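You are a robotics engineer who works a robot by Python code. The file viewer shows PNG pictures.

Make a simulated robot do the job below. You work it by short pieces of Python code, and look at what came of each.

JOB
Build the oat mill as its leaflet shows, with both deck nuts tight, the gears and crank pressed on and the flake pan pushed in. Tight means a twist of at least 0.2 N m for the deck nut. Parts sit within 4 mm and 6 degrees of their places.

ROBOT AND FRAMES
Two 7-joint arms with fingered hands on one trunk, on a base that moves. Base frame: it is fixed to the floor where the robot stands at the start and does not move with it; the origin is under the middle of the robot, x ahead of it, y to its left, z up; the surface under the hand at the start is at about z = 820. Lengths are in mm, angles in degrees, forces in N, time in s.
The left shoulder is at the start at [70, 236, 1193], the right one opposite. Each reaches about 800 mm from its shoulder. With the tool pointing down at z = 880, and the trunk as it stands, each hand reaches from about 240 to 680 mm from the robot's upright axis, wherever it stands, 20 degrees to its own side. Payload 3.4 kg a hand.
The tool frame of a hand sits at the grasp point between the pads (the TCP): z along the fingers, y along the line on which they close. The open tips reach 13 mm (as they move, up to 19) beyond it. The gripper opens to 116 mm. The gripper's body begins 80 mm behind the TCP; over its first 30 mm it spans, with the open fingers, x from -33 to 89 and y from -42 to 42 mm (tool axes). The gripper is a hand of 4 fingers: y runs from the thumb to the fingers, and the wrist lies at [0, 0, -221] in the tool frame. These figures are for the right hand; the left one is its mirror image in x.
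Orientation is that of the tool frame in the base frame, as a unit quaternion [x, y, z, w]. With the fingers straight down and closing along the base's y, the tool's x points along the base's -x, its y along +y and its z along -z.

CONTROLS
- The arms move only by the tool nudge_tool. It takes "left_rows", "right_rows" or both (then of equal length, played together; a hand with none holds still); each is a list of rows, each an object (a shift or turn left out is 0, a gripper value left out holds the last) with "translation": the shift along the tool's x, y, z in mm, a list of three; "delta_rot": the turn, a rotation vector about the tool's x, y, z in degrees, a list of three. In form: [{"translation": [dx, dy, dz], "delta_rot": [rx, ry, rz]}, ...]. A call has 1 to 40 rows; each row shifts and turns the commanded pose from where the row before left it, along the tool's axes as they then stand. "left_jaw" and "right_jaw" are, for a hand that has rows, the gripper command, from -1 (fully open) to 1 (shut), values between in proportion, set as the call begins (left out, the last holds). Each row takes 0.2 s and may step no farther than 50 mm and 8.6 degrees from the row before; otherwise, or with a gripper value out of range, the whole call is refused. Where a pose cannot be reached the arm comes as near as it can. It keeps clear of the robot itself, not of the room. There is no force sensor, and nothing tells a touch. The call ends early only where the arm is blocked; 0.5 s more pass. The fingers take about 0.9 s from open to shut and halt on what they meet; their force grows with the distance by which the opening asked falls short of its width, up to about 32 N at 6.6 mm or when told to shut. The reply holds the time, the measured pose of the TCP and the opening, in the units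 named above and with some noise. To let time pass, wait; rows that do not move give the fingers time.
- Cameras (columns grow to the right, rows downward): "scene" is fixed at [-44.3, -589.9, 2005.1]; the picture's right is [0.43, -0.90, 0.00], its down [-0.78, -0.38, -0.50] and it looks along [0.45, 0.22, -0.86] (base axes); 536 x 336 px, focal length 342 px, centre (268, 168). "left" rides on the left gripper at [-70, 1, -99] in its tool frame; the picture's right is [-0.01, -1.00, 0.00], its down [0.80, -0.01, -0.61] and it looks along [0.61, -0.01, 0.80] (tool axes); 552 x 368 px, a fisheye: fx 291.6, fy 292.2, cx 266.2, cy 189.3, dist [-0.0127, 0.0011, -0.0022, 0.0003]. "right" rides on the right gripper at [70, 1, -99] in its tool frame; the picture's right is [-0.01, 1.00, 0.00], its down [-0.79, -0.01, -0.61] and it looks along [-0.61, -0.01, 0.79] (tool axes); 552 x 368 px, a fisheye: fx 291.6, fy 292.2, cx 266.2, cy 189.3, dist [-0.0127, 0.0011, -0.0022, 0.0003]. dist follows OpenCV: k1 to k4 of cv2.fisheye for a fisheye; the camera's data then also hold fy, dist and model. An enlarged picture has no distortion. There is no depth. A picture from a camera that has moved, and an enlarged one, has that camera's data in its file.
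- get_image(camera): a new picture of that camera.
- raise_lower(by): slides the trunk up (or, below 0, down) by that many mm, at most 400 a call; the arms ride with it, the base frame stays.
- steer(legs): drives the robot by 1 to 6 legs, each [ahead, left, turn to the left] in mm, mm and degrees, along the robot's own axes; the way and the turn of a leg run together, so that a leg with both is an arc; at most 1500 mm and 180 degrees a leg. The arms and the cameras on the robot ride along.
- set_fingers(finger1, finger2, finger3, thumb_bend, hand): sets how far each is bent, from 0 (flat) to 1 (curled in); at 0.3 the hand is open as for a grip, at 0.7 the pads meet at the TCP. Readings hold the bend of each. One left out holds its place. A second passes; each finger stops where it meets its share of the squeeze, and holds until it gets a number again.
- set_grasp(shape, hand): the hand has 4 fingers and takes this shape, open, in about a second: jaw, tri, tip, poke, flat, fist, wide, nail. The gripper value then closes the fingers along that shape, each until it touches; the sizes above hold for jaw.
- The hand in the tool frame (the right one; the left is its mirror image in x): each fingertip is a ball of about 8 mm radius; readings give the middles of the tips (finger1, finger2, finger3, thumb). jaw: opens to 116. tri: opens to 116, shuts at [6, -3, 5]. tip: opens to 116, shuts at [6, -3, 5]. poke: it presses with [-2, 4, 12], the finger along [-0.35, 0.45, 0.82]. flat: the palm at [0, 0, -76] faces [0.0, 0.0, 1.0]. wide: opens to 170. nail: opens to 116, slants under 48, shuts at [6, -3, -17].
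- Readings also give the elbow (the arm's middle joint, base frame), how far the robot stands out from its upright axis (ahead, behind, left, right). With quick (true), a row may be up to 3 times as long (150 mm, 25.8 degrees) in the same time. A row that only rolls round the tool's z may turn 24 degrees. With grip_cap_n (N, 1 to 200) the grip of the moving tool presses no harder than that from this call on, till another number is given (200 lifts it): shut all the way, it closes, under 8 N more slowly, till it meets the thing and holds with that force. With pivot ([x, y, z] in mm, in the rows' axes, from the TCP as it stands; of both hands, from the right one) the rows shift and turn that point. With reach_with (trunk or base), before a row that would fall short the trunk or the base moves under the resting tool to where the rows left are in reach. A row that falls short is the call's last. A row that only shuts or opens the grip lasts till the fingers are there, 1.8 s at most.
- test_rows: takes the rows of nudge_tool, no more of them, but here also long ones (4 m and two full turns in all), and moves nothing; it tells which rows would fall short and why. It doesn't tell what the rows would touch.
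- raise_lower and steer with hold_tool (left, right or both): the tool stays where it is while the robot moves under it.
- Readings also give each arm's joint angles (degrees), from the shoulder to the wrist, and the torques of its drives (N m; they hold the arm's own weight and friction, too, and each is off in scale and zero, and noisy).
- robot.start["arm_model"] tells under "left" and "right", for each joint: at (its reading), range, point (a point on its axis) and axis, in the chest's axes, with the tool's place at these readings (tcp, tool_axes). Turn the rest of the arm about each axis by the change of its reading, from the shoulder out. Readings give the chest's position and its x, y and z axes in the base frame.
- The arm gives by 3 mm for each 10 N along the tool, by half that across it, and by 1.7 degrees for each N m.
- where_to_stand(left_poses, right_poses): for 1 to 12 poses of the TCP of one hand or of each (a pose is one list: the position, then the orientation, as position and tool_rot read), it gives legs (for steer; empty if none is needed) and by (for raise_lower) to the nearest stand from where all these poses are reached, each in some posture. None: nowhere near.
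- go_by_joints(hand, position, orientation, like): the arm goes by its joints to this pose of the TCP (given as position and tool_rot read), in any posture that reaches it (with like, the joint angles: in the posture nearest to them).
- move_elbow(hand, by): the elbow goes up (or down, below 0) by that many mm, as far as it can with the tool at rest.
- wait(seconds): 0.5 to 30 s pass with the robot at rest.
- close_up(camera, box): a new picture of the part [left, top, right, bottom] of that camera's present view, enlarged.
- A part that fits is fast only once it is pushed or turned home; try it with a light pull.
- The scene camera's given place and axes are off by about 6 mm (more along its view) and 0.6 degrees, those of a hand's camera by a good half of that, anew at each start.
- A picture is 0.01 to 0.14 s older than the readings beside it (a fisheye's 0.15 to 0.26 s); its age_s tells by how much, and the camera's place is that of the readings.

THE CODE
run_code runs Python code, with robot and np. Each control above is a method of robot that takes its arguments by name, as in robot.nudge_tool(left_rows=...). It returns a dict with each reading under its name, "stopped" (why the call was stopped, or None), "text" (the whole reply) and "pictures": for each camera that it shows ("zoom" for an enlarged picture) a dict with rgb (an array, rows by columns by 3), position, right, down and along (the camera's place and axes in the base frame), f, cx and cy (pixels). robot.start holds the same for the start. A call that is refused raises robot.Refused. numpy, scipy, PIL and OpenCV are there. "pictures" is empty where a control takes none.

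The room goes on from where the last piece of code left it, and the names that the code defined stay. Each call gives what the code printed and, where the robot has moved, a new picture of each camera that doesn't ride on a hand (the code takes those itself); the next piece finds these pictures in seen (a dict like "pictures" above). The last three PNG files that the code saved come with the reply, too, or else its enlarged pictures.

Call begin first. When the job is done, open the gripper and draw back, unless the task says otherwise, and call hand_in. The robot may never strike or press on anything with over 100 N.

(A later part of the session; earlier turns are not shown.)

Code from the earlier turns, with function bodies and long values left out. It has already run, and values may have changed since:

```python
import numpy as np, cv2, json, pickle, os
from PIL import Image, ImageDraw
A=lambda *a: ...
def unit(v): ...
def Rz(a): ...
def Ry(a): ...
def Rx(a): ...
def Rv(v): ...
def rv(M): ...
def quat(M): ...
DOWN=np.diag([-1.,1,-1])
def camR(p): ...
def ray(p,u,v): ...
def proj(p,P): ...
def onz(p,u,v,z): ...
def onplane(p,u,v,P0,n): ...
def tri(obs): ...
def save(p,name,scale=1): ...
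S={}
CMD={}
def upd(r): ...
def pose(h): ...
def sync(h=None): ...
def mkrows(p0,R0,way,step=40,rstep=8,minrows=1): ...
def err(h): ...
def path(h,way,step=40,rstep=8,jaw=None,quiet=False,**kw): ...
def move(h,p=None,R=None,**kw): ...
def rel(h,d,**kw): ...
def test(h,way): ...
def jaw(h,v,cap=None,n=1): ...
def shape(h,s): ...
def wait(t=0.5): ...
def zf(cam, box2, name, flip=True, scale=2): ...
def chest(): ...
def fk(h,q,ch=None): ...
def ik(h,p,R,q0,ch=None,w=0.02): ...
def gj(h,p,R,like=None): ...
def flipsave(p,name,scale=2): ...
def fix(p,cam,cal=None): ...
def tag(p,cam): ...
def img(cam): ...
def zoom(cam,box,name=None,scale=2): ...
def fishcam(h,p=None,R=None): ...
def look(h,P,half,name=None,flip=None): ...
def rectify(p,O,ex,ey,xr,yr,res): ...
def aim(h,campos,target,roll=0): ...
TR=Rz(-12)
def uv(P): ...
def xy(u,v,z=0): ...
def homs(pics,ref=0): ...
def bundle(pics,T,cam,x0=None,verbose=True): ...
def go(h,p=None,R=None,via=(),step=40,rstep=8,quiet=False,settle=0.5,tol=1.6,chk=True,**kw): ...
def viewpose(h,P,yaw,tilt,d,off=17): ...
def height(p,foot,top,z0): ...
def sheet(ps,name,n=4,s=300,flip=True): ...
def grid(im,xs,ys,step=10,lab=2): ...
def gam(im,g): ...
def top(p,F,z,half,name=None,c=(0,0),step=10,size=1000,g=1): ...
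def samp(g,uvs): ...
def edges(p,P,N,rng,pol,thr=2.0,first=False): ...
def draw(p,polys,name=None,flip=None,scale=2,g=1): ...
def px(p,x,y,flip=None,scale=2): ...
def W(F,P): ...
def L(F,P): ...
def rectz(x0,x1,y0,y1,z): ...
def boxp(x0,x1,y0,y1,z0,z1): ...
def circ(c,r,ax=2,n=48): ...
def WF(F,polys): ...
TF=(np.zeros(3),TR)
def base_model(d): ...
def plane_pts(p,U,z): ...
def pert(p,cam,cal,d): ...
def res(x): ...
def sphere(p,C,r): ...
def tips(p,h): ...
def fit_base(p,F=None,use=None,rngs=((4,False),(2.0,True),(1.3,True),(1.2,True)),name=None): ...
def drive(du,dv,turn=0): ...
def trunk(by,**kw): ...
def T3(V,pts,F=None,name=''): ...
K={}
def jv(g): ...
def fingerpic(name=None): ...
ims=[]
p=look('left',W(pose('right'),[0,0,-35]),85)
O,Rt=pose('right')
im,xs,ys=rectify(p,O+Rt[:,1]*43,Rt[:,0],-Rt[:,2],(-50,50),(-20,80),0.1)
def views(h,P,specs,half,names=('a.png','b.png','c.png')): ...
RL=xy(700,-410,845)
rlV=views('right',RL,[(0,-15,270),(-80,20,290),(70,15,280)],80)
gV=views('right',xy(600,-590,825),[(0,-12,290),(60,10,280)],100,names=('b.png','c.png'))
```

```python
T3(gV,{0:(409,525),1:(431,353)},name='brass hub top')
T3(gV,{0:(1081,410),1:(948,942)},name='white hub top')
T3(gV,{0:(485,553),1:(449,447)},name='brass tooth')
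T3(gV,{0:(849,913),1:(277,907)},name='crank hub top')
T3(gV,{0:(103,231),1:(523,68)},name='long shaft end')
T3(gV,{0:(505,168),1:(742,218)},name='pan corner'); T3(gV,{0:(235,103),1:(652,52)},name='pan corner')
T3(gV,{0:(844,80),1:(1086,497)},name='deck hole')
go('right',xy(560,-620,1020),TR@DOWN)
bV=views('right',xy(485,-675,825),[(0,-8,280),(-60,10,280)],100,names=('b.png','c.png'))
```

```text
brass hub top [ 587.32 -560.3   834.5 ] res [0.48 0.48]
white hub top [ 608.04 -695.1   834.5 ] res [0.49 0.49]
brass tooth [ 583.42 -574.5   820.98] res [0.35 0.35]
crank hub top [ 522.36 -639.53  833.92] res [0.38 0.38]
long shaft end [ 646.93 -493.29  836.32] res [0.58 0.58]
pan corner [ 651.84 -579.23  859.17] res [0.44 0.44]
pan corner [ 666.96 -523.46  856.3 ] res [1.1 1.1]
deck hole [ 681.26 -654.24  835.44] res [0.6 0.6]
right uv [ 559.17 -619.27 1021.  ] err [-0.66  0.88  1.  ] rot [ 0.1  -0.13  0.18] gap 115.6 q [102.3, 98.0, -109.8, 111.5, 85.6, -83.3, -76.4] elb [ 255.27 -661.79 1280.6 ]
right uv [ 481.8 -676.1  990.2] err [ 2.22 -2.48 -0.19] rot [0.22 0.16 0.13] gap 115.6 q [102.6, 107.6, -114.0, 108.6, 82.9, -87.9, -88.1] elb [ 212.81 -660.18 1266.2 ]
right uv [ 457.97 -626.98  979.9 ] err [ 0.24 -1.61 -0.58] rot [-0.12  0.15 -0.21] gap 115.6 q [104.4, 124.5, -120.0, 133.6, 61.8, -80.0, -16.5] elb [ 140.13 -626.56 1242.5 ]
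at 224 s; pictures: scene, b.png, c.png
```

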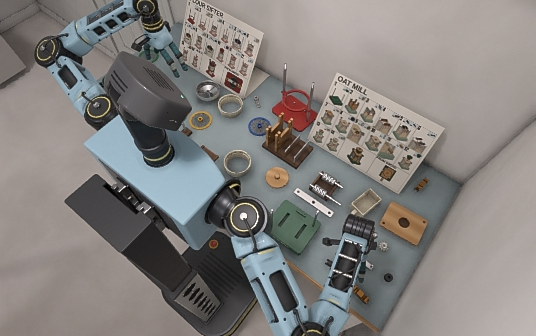

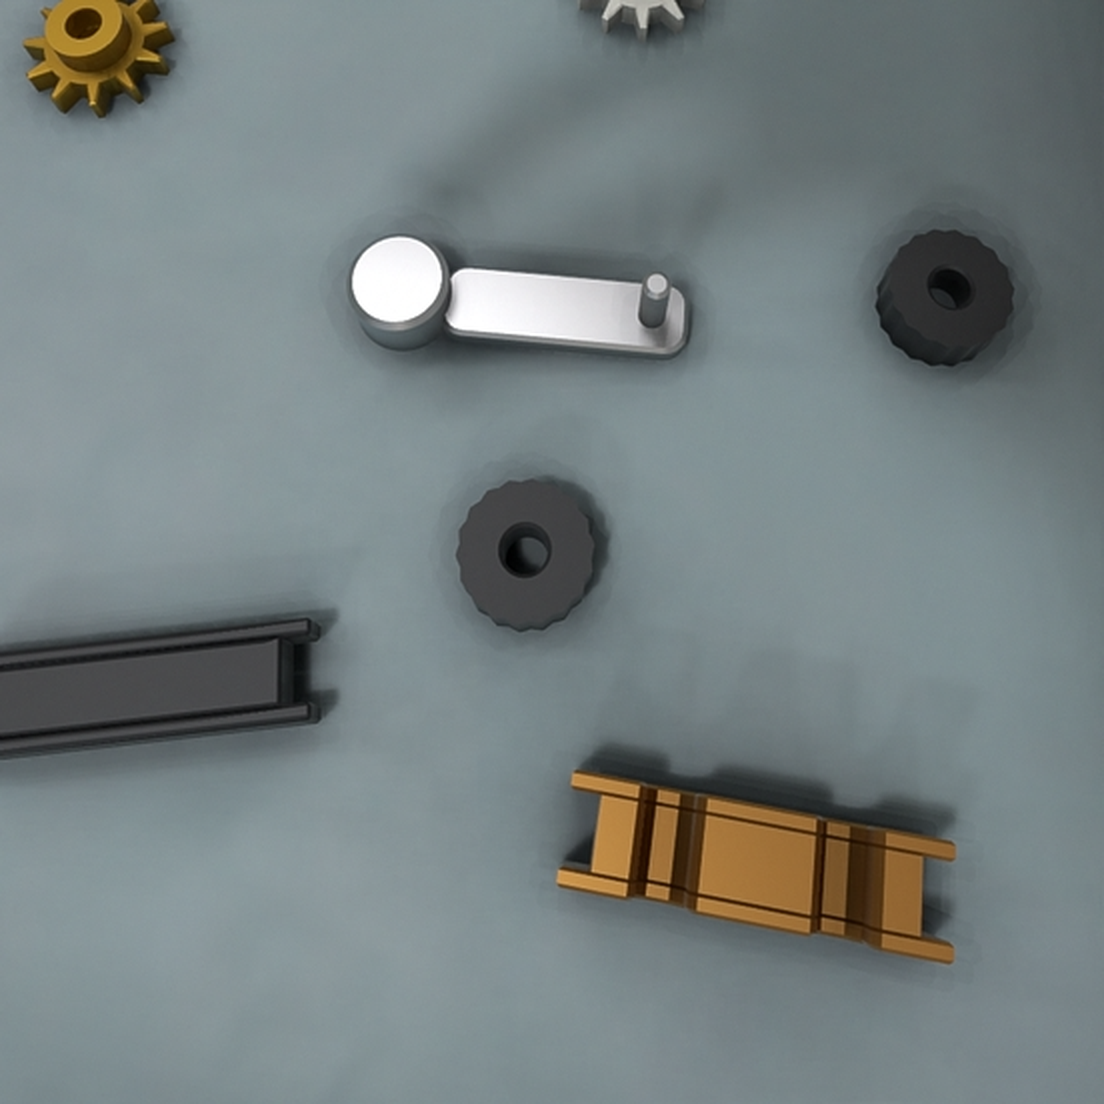

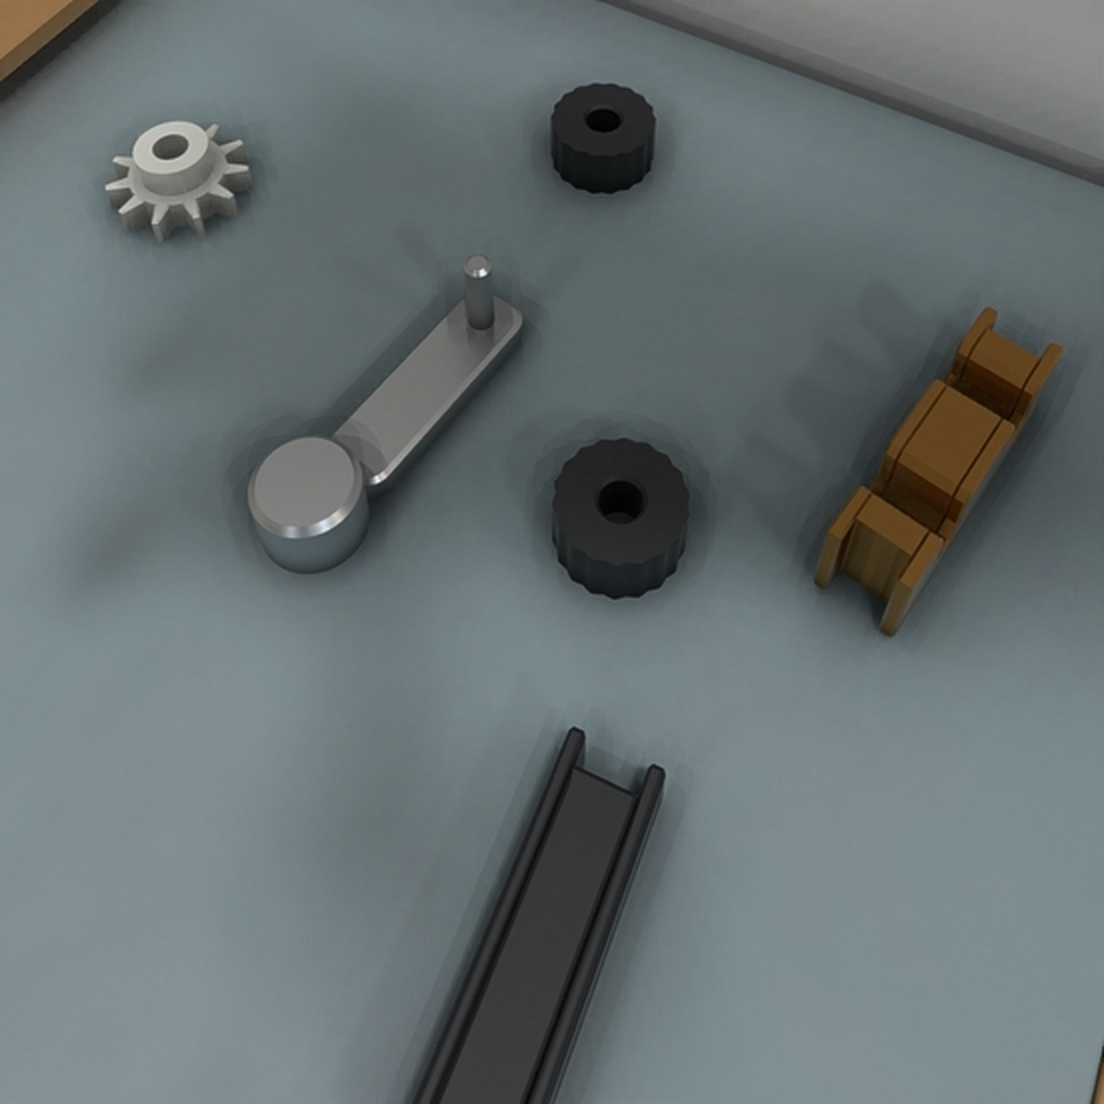

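```python
T3(bV,{0:(524,549),1:(622,498)},name='nut1 top'); T3(bV,{0:(950,287),1:(603,119)},name='nut2 top')
T3(bV,{0:(397,278),1:(306,481)},name='crank hub'); T3(bV,{0:(657,284),1:(478,263)},name='pin top'); T3(bV,{0:(460,268),1:(333,428)},name='arm')
T3(bV,{0:(955,850),1:(990,310)},name='block far fl'); T3(bV,{0:(953,953),1:(1056,347)},name='block far fl')
T3(bV,{0:(572,777),1:(835,530)},name='block near fl'); T3(bV,{0:(557,877),1:(905,580)},name='block near fl')
T3(bV,{0:(310,626),1:(576,731)},name='cap fl');T3(bV,{0:(310,711),1:(657,768)},name='cap fl');T3(bV,{0:(277,640),1:(574,767)},name='cap body')
top(bV[0],TF,840,50,'a.png',c=(440,-695),step=5,g=0.7)
top(bV[0],TF,834,65,'b.png',c=(510,-690),step=5,g=0.7)
top(gV[0],TF,826,25,'c.png',c=(587,-560),step=5)
```

```text
nut1 top [ 467.9  -668.43  834.14] res [0.2 0.2]
nut2 top [ 520.72 -759.09  833.73] res [0.48 0.48]
crank hub [ 522.91 -640.69  835.18] res [0.24 0.24]
pin top [ 517.23 -695.37  846.56] res [0.45 0.45]
arm [ 526.34 -653.77  832.7 ] res [0.57 0.57]
block far fl [ 417.97 -742.34  841.08] res [0.33 0.33]
block far fl [ 403.45 -739.81  841.  ] res [0.23 0.23]
block near fl [ 429.11 -677.46  843.2 ] res [0.09 0.09]
block near fl [ 414.73 -674.83  842.96] res [0.29 0.29]
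cap fl [ 455.05 -627.74  831.24] res [0.45 0.45]
cap fl [ 440.43 -629.18  831.61] res [0.32 0.32]
cap body [ 452.4  -622.09  832.89] res [0.34 0.34]
at 224 s; pictures: a.png, b.png, c.png
```

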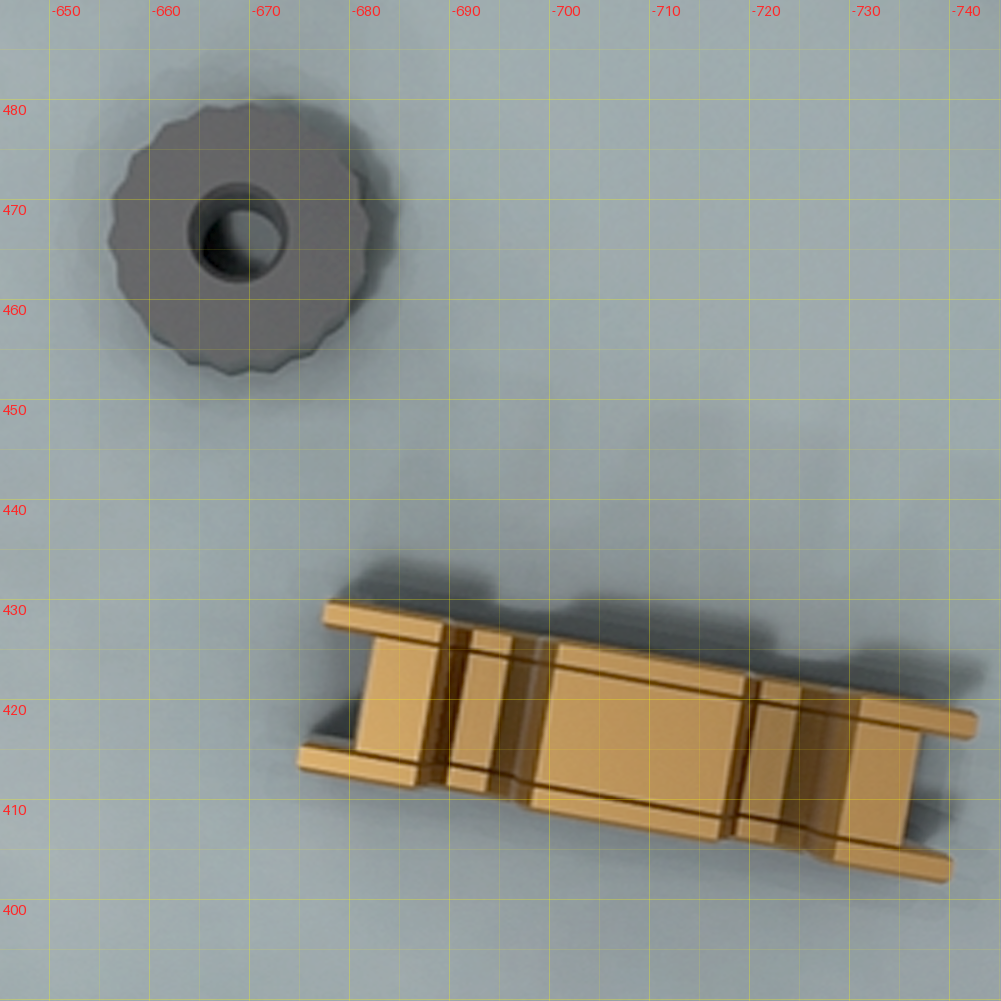

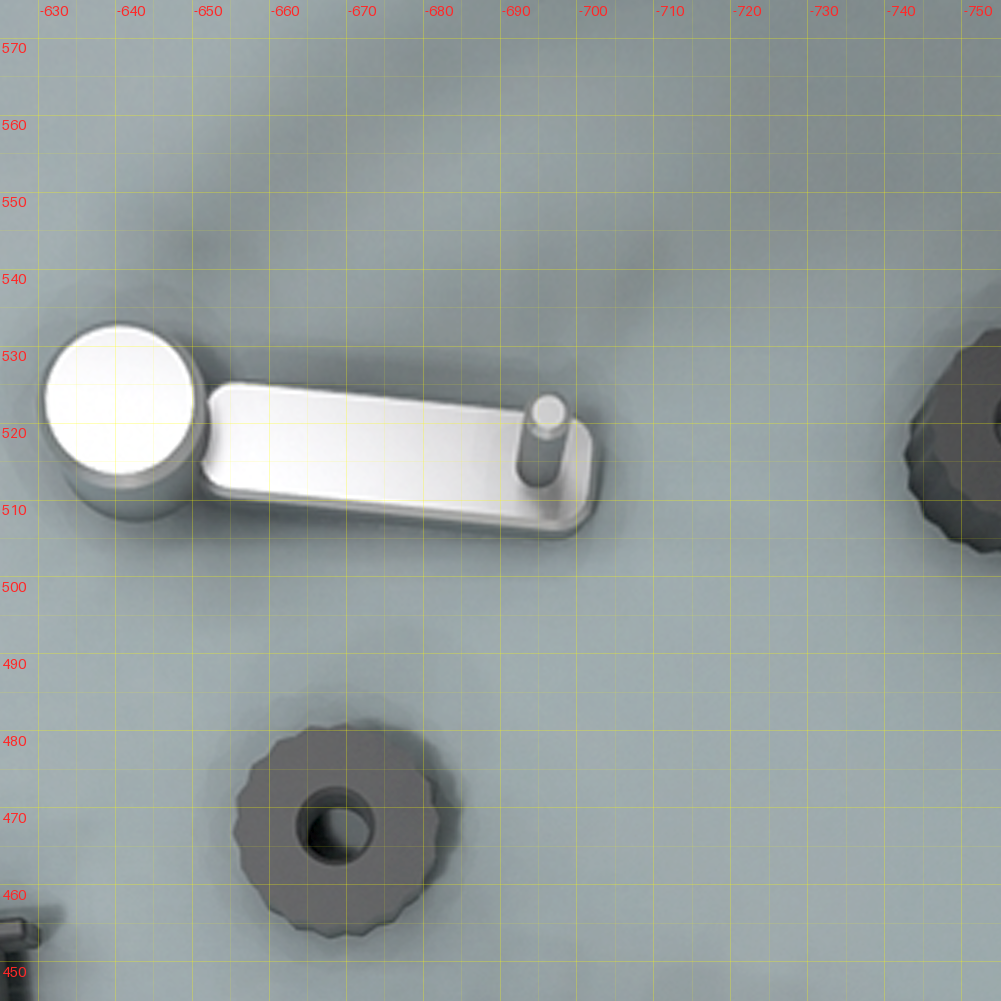

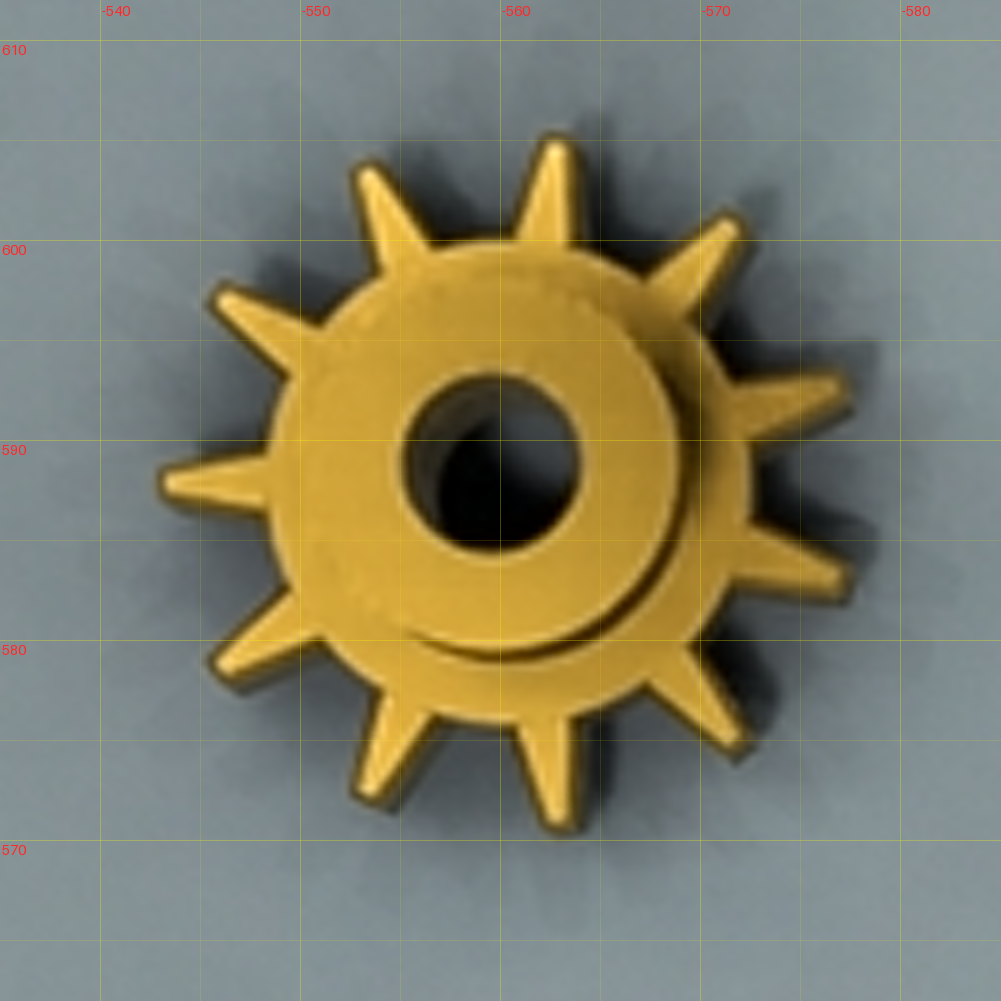

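```python
h='right'
go(h,xy(560,-560,1060),TR@DOWN)
Pw=(K['w2no']+K['w2ni']+K['w2fi']+K['w2fo'])/4
d=K['w2fo']-K['w2no']+K['w2fi']-K['w2ni']; yawW=np.degrees(np.arctan2(d[1],d[0])); print(uv(Pw),yawW)
PF=(A(Pw[0],Pw[1],837.5),Rz(yawW))
go(h,W(PF,[0,0,190]),PF[1]@DOWN,via=[(xy(680,-350,1070),None)])
jaw(h,jv(22))
p=look(h,W(PF,[0,0,100]),75,'a.png')
top(p,PF,112,60,'b.png',step=5)
top(p,PF,76,60,'c.png',step=5)
```

```text
right uv [ 559.37 -560.55 1059.1 ] err [-0.73 -0.41 -0.9 ] rot [-0.33  0.15 -0.17] gap 115.6 q [111.4, 95.1, -113.4, 120.7, 87.1, -89.2, -64.3] elb [ 272.88 -664.79 1287.3 ]
[ 740.71 -163.93  949.59] -12.89989013087684
right uv [ 744.21 -163.75 1026.6 ] err [ 3.45 -0.55 -0.9 ] rot [ 0.1  -0.13  0.16] gap 115.7 q [94.7, 5.9, -106.4, 62.8, 101.5, -77.8, -34.8] elb [ 541.42 -395.78 1305.5 ]
right gap 21.6 tips [[18.5, 15.9, 3.9], [-18.6, 16.0, 2.6], [-18.4, -15.8, 4.3], [19.4, -16.8, 3.5]]
at 235 s; pictures: scene, a.png, b.png, c.png
```

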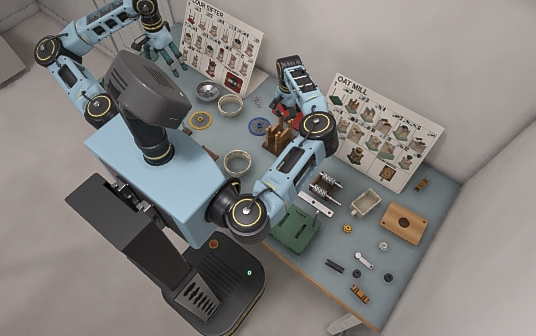

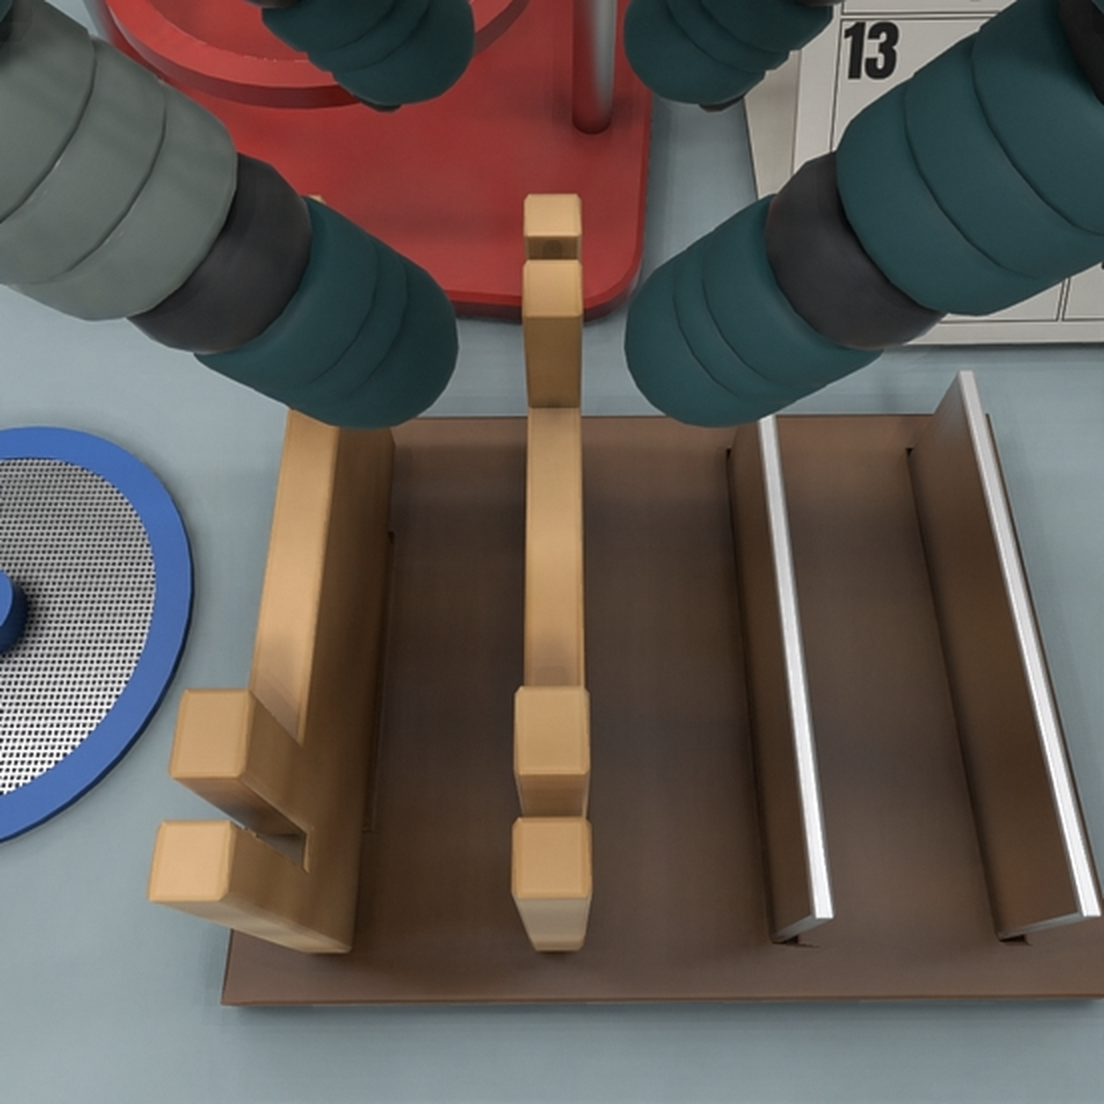

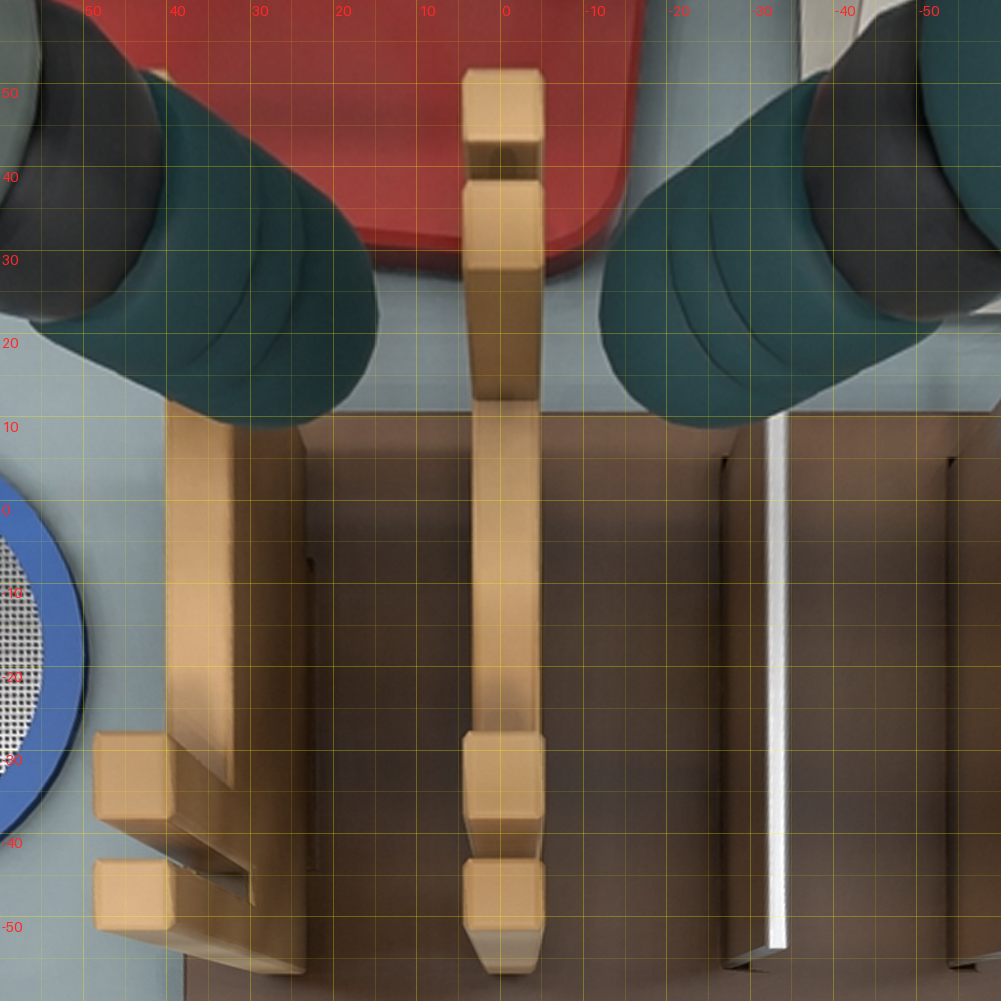

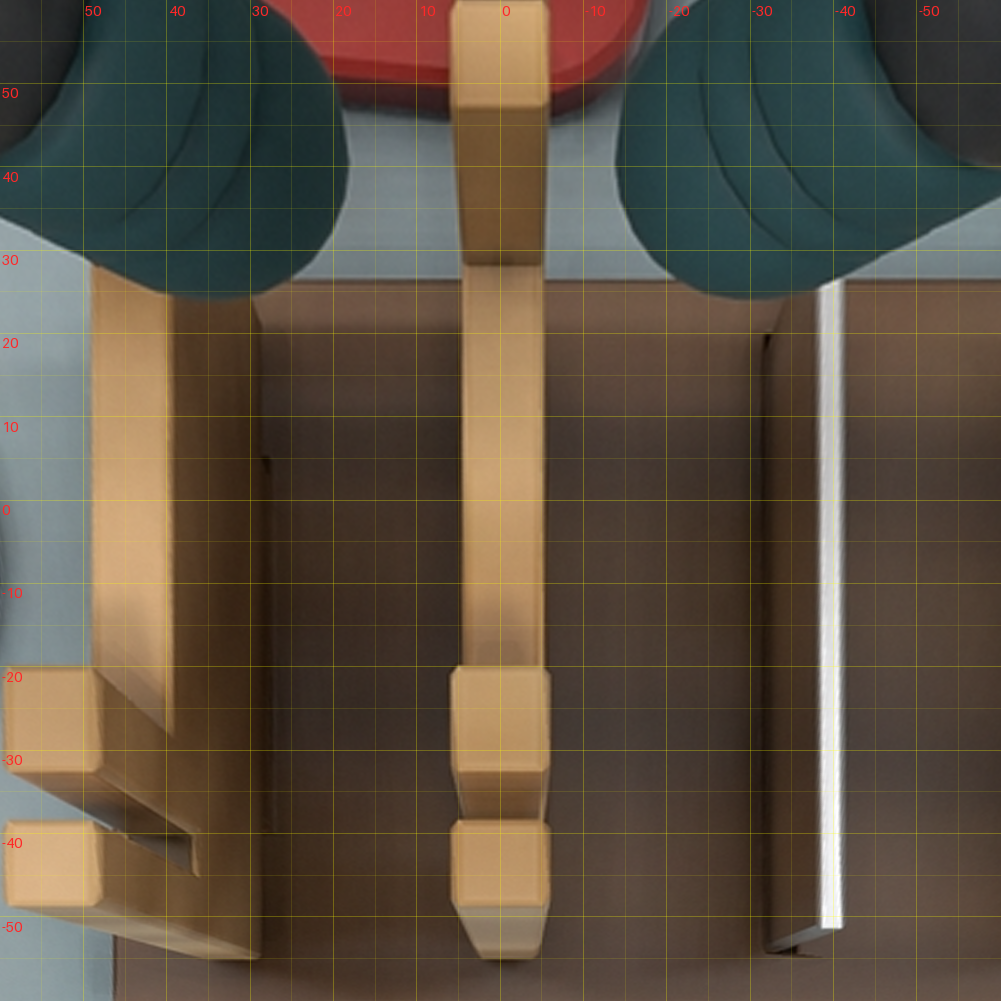

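```python
lib8 = r'''
def settle(h='right',n=8):
    for i in range(n):
        c0=np.array(S['chest position']); p0=pose(h)[0]; wait(0.5)
        if np.linalg.norm(np.array(S['chest position'])-c0)<0.25 and np.linalg.norm(pose(h)[0]-p0)<0.35: break
def stat(h,F=None):
    e,w=err(h); print(h,'at',L(F or TF,pose(h)[0]),'err',(e@(F or TF)[1]),'rot',w@(F or TF)[1],'gap',S[h+'_finger_gap'])
def go(h,p=None,R=None,via=(),step=40,rstep=8,quiet=False,tol=1.3,rtol=0.3,chk=True,F=None,**kw):
    p=CMD[h][0] if p is None else np.array(p,float)
    way=list(via)+[(p,R)]
    Rl=CMD[h][1]; w2=[]
    for pp,RR in way:
        Rl=Rl if RR is None else RR; w2.append((pp,Rl))
    R=Rl
    if chk:
        t=test(h,w2)
        if not t.startswith('every'): raise RuntimeError('unreachable: '+t[:400])
    if not path(h,w2,step=step,rstep=rstep,quiet=True,**kw): raise RuntimeError('stopped')
    settle(h)
    e,w=err(h)
    if np.linalg.norm(e)>8 or np.linalg.norm(w)>4: sync(h); raise RuntimeError('BIG ERR %s %s %s'%(e,w,S['text'][:300]))
    if tol and (np.linalg.norm(e)>tol or np.linalg.norm(w)>rtol):
        pm,Rm=pose(h); CMD[h]=(p+0.85*e,Rv(0.8*w)@R); path(h,[(p,R)],quiet=True); settle(h); e,w=err(h)
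    if not quiet: print(h,'at',L(F or TF,pose(h)[0]),'err',e@(F or TF)[1],'rot',w,'gap',S[h+'_finger_gap'],'q',np.round(S[h+'_joint angles']).astype(int),'elb',uv(S[h+'_elbow']).round())
    return True
def step(h,d,F=None,sp=4,R=None,quiet=False,**kw):
    """relative move in frame F, no correction (for contact)"""
    F=F or TF
    ok=path(h,[(CMD[h][0]+F[1]@np.array(d,float),R)],step=sp,quiet=True,**kw); wait(0.5)
    if not quiet: stat(h,F)
    return ok
def side(p,F,y,c,half,name=None,axis=1,step=5,size=1000,g=1):
    """elevation on plane local y=const (axis=1) or x=const (axis=0); c=(along, z)"""
    O,R=F; a=1-axis; sgn=np.sign(np.cross(R[:,a],R[:,2])@(p['position']-(O+R[:,axis]*y))); res=2*half/size
    im,xs,ys=rectify(p,O+R[:,axis]*y,sgn*R[:,a],R[:,2],(sgn*c[0]-half,sgn*c[0]+half),(c[1]-half,c[1]+half),res)
    im=grid(gam(im,g),sgn*xs,ys,step)
    if name: Image.fromarray(im).save(name)
    return im
PO=[(-30,-16),(30,-16),(30,0),(52,0),(52,112),(43,112),(43,56),(38.3,56),(38.3,112),(28,112),(28,76),(-28,76),(-28,112),(-38.3,112),(-38.3,56),(-43,56),(-43,112),(-52,112),(-52,0),(-30,0),(-30,-16)]
PLATE=[np.array([[x,y,z] for x,z in PO],float) for y in(-5,5)]+[np.array([[x,-5,z],[x,5,z]],float) for x,z in PO]
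'''
open('lib8.py','w').write(lib8); exec(lib8)
PF=(W(PF,[0,-0.4,0]),PF[1])
jaw(h,jv(19))
go(h,W(PF,[0,0,100]),PF[1]@DOWN,step=15,F=PF)
p=look(h,W(PF,[0,0,80]),80); draw(p,WF(PF,PLATE),'a.png')
top(p,PF,112,60,'b.png',step=5)
print(L(PF,p['tool'][0]))
```

```text
right gap 18.6 tips [[18.6, 17.5, 4.7], [-19.2, 17.6, 5.0], [-18.6, -17.3, 4.1], [18.7, -16.6, 5.3]]
right at [ 0.69 -0.11 99.  ] err [ 0.69 -0.11 -1.  ] rot [ 0.    0.   -0.31] gap 18.9 q [  85    2 -111   55   98  -70  -36] elb [ 541. -377. 1256.]
[ 0.69 -0.11 99.  ]
at 240 s; pictures: scene, a.png, b.png
```

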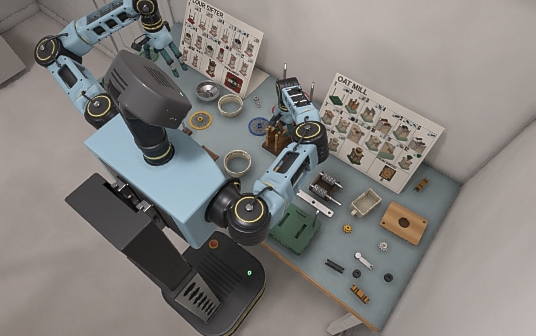

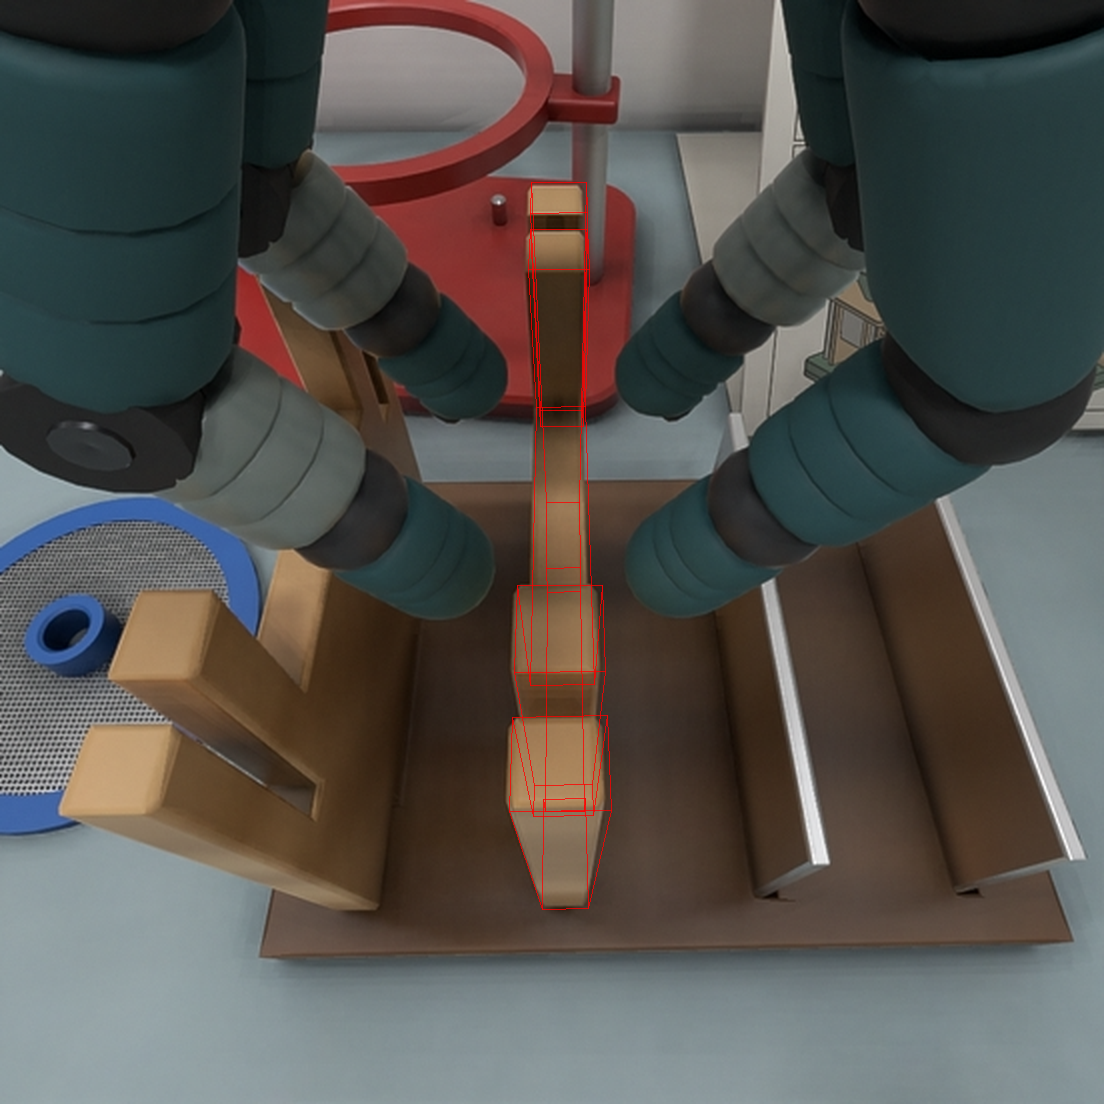

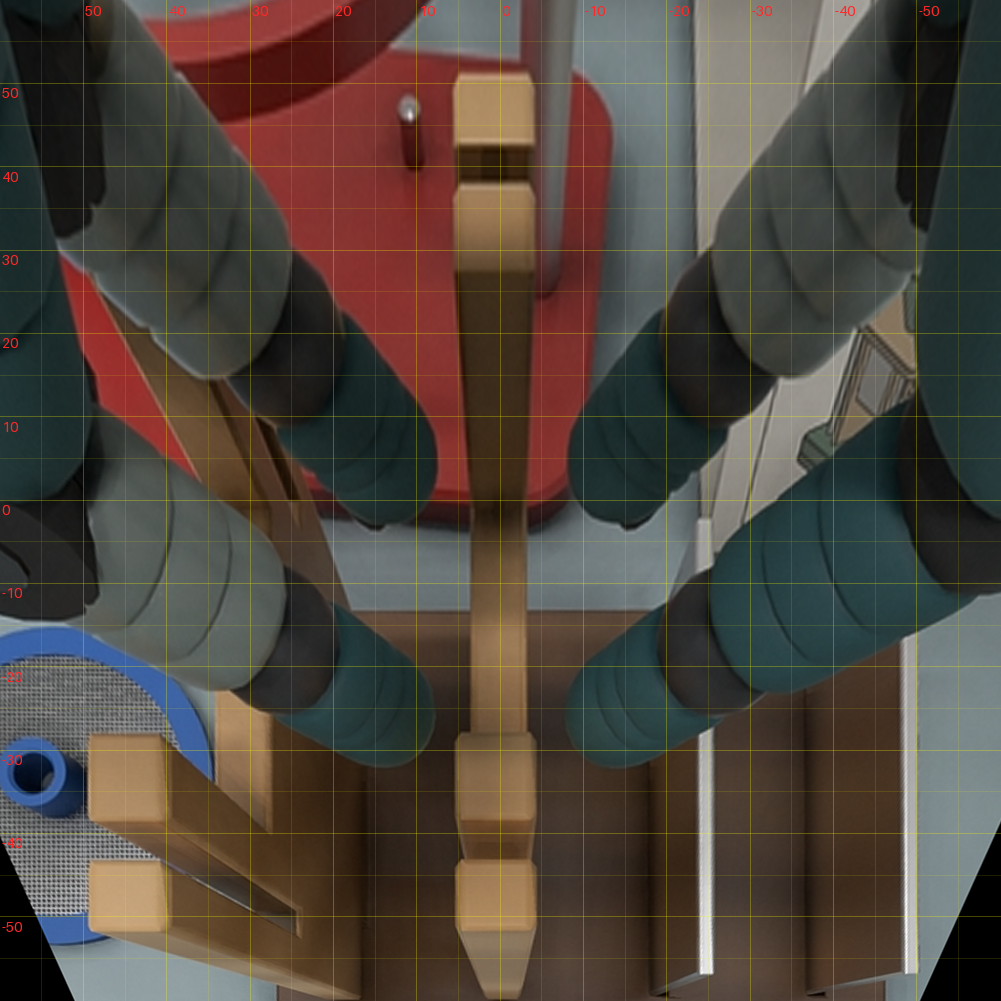

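```python
step(h,[-0.9,0.6,-12],PF,sp=4)
step(h,[0,0,-12.5],PF,sp=2.5)
p=look(h,W(PF,[0,0,75]),80); draw(p,WF(PF,PLATE)+WF((W(PF,[0,44.5,0]),PF[1]),PLATE),'a.png')
print(S['right_fingertips'],S['right_joint torques'])
```

```text
right at [-1.04  2.06 86.9 ] err [-0.14  1.46 -1.1 ] rot [ 0.    0.   -0.31] gap 18.9
right at [ 1.01  1.6  73.8 ] err [ 1.91  1.   -1.7 ] rot [ 0.    0.   -0.31] gap 18.9
[[18.8, 17.6, 4.6], [-19.2, 17.6, 5.0], [-18.6, -17.3, 4.1], [18.7, -16.6, 5.3]] [10.59, -0.23, 3.89, -1.81, -0.01, -0.02, 0.18]
at 244 s; pictures: scene, a.png
```

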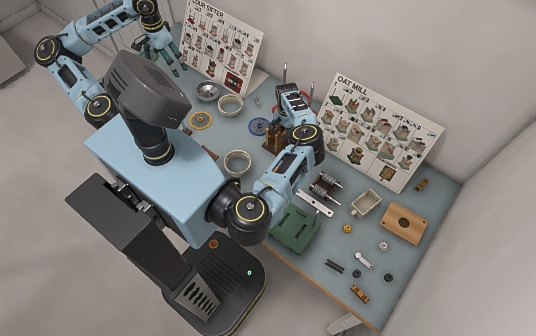

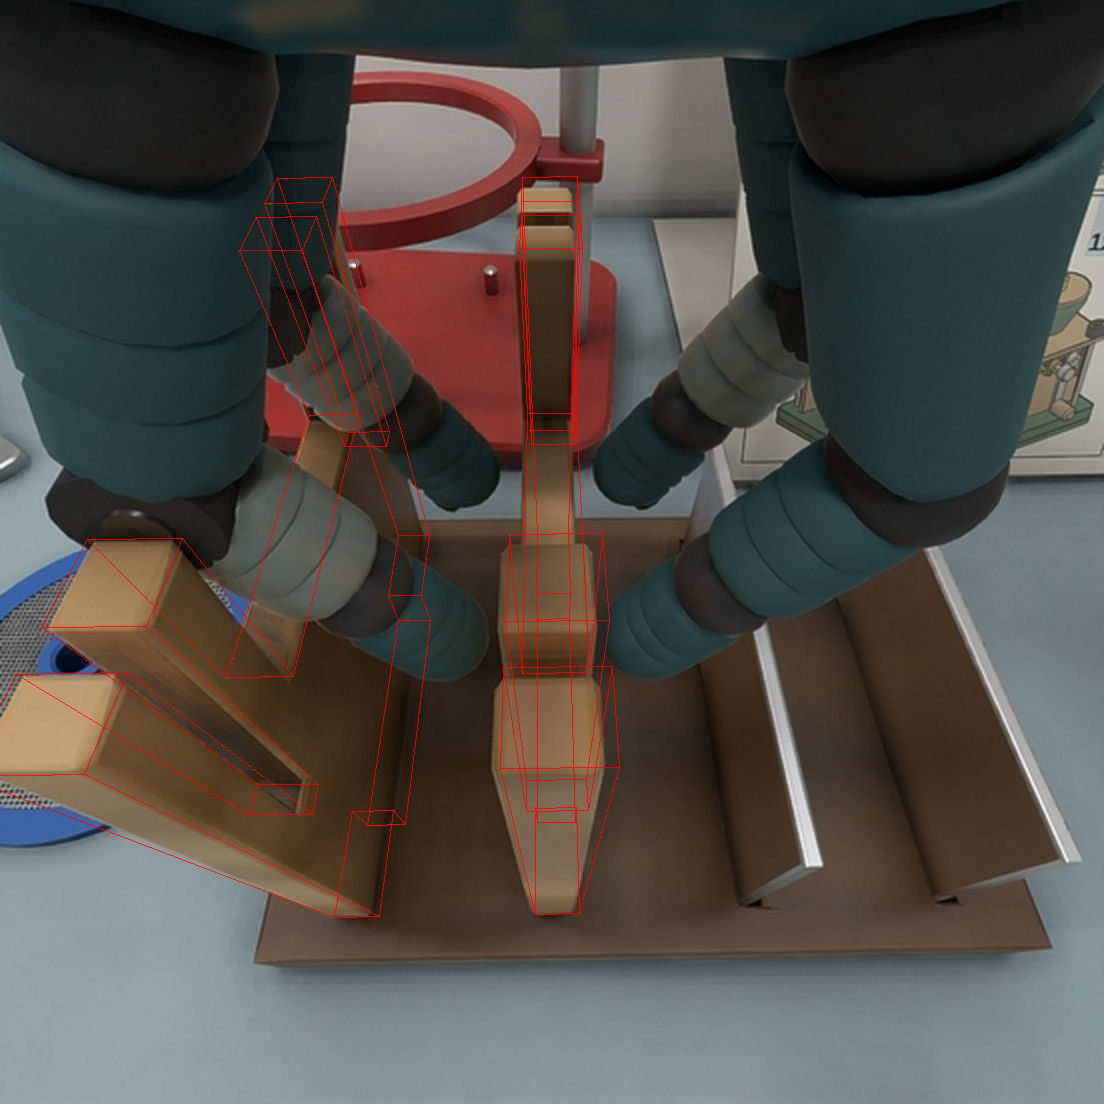

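```python
jaw(h,1,cap=25); wait(0.5); stat(h,PF)
step(h,[0,0,12],PF,sp=2)
p=look(h,W(pose(h),[0,0,0]),80); draw(p,WF((W(PF,[0,44.5,0]),PF[1]),PLATE),'a.png')
step(h,[0,0,25],PF,sp=4)
print(S['right_fingertips'],S['right_joint torques'])
p=look(h,W(pose(h),[0,0,0]),80); draw(p,WF((W(PF,[0,44.5,0]),PF[1]),PLATE),'b.png')
```

```text
right gap 6.5 tips [[18.6, 9.4, 4.0], [-18.7, 10.6, 3.7], [-18.3, -9.6, 3.9], [19.8, -9.3, 4.4]]
right at [ 1.28  1.77 74.1 ] err [ 2.18  1.17 -1.4 ] rot [ 0.    0.   -0.31] gap 6.5
right at [ 0.51  2.   87.5 ] err [1.41 1.4  0.  ] rot [-0.11 -0.01 -0.31] gap 6.5
right at [  0.64   1.42 112.9 ] err [1.54 0.82 0.4 ] rot [ 0.    0.   -0.31] gap 6.5
[[18.6, 9.4, 4.0], [-18.7, 10.6, 3.7], [-18.3, -9.6, 3.9], [19.8, -9.3, 4.4]] [10.68, -0.46, 4.3, -1.84, 0.01, 0.0, 0.15]
at 251 s; pictures: scene, a.png, b.png
```

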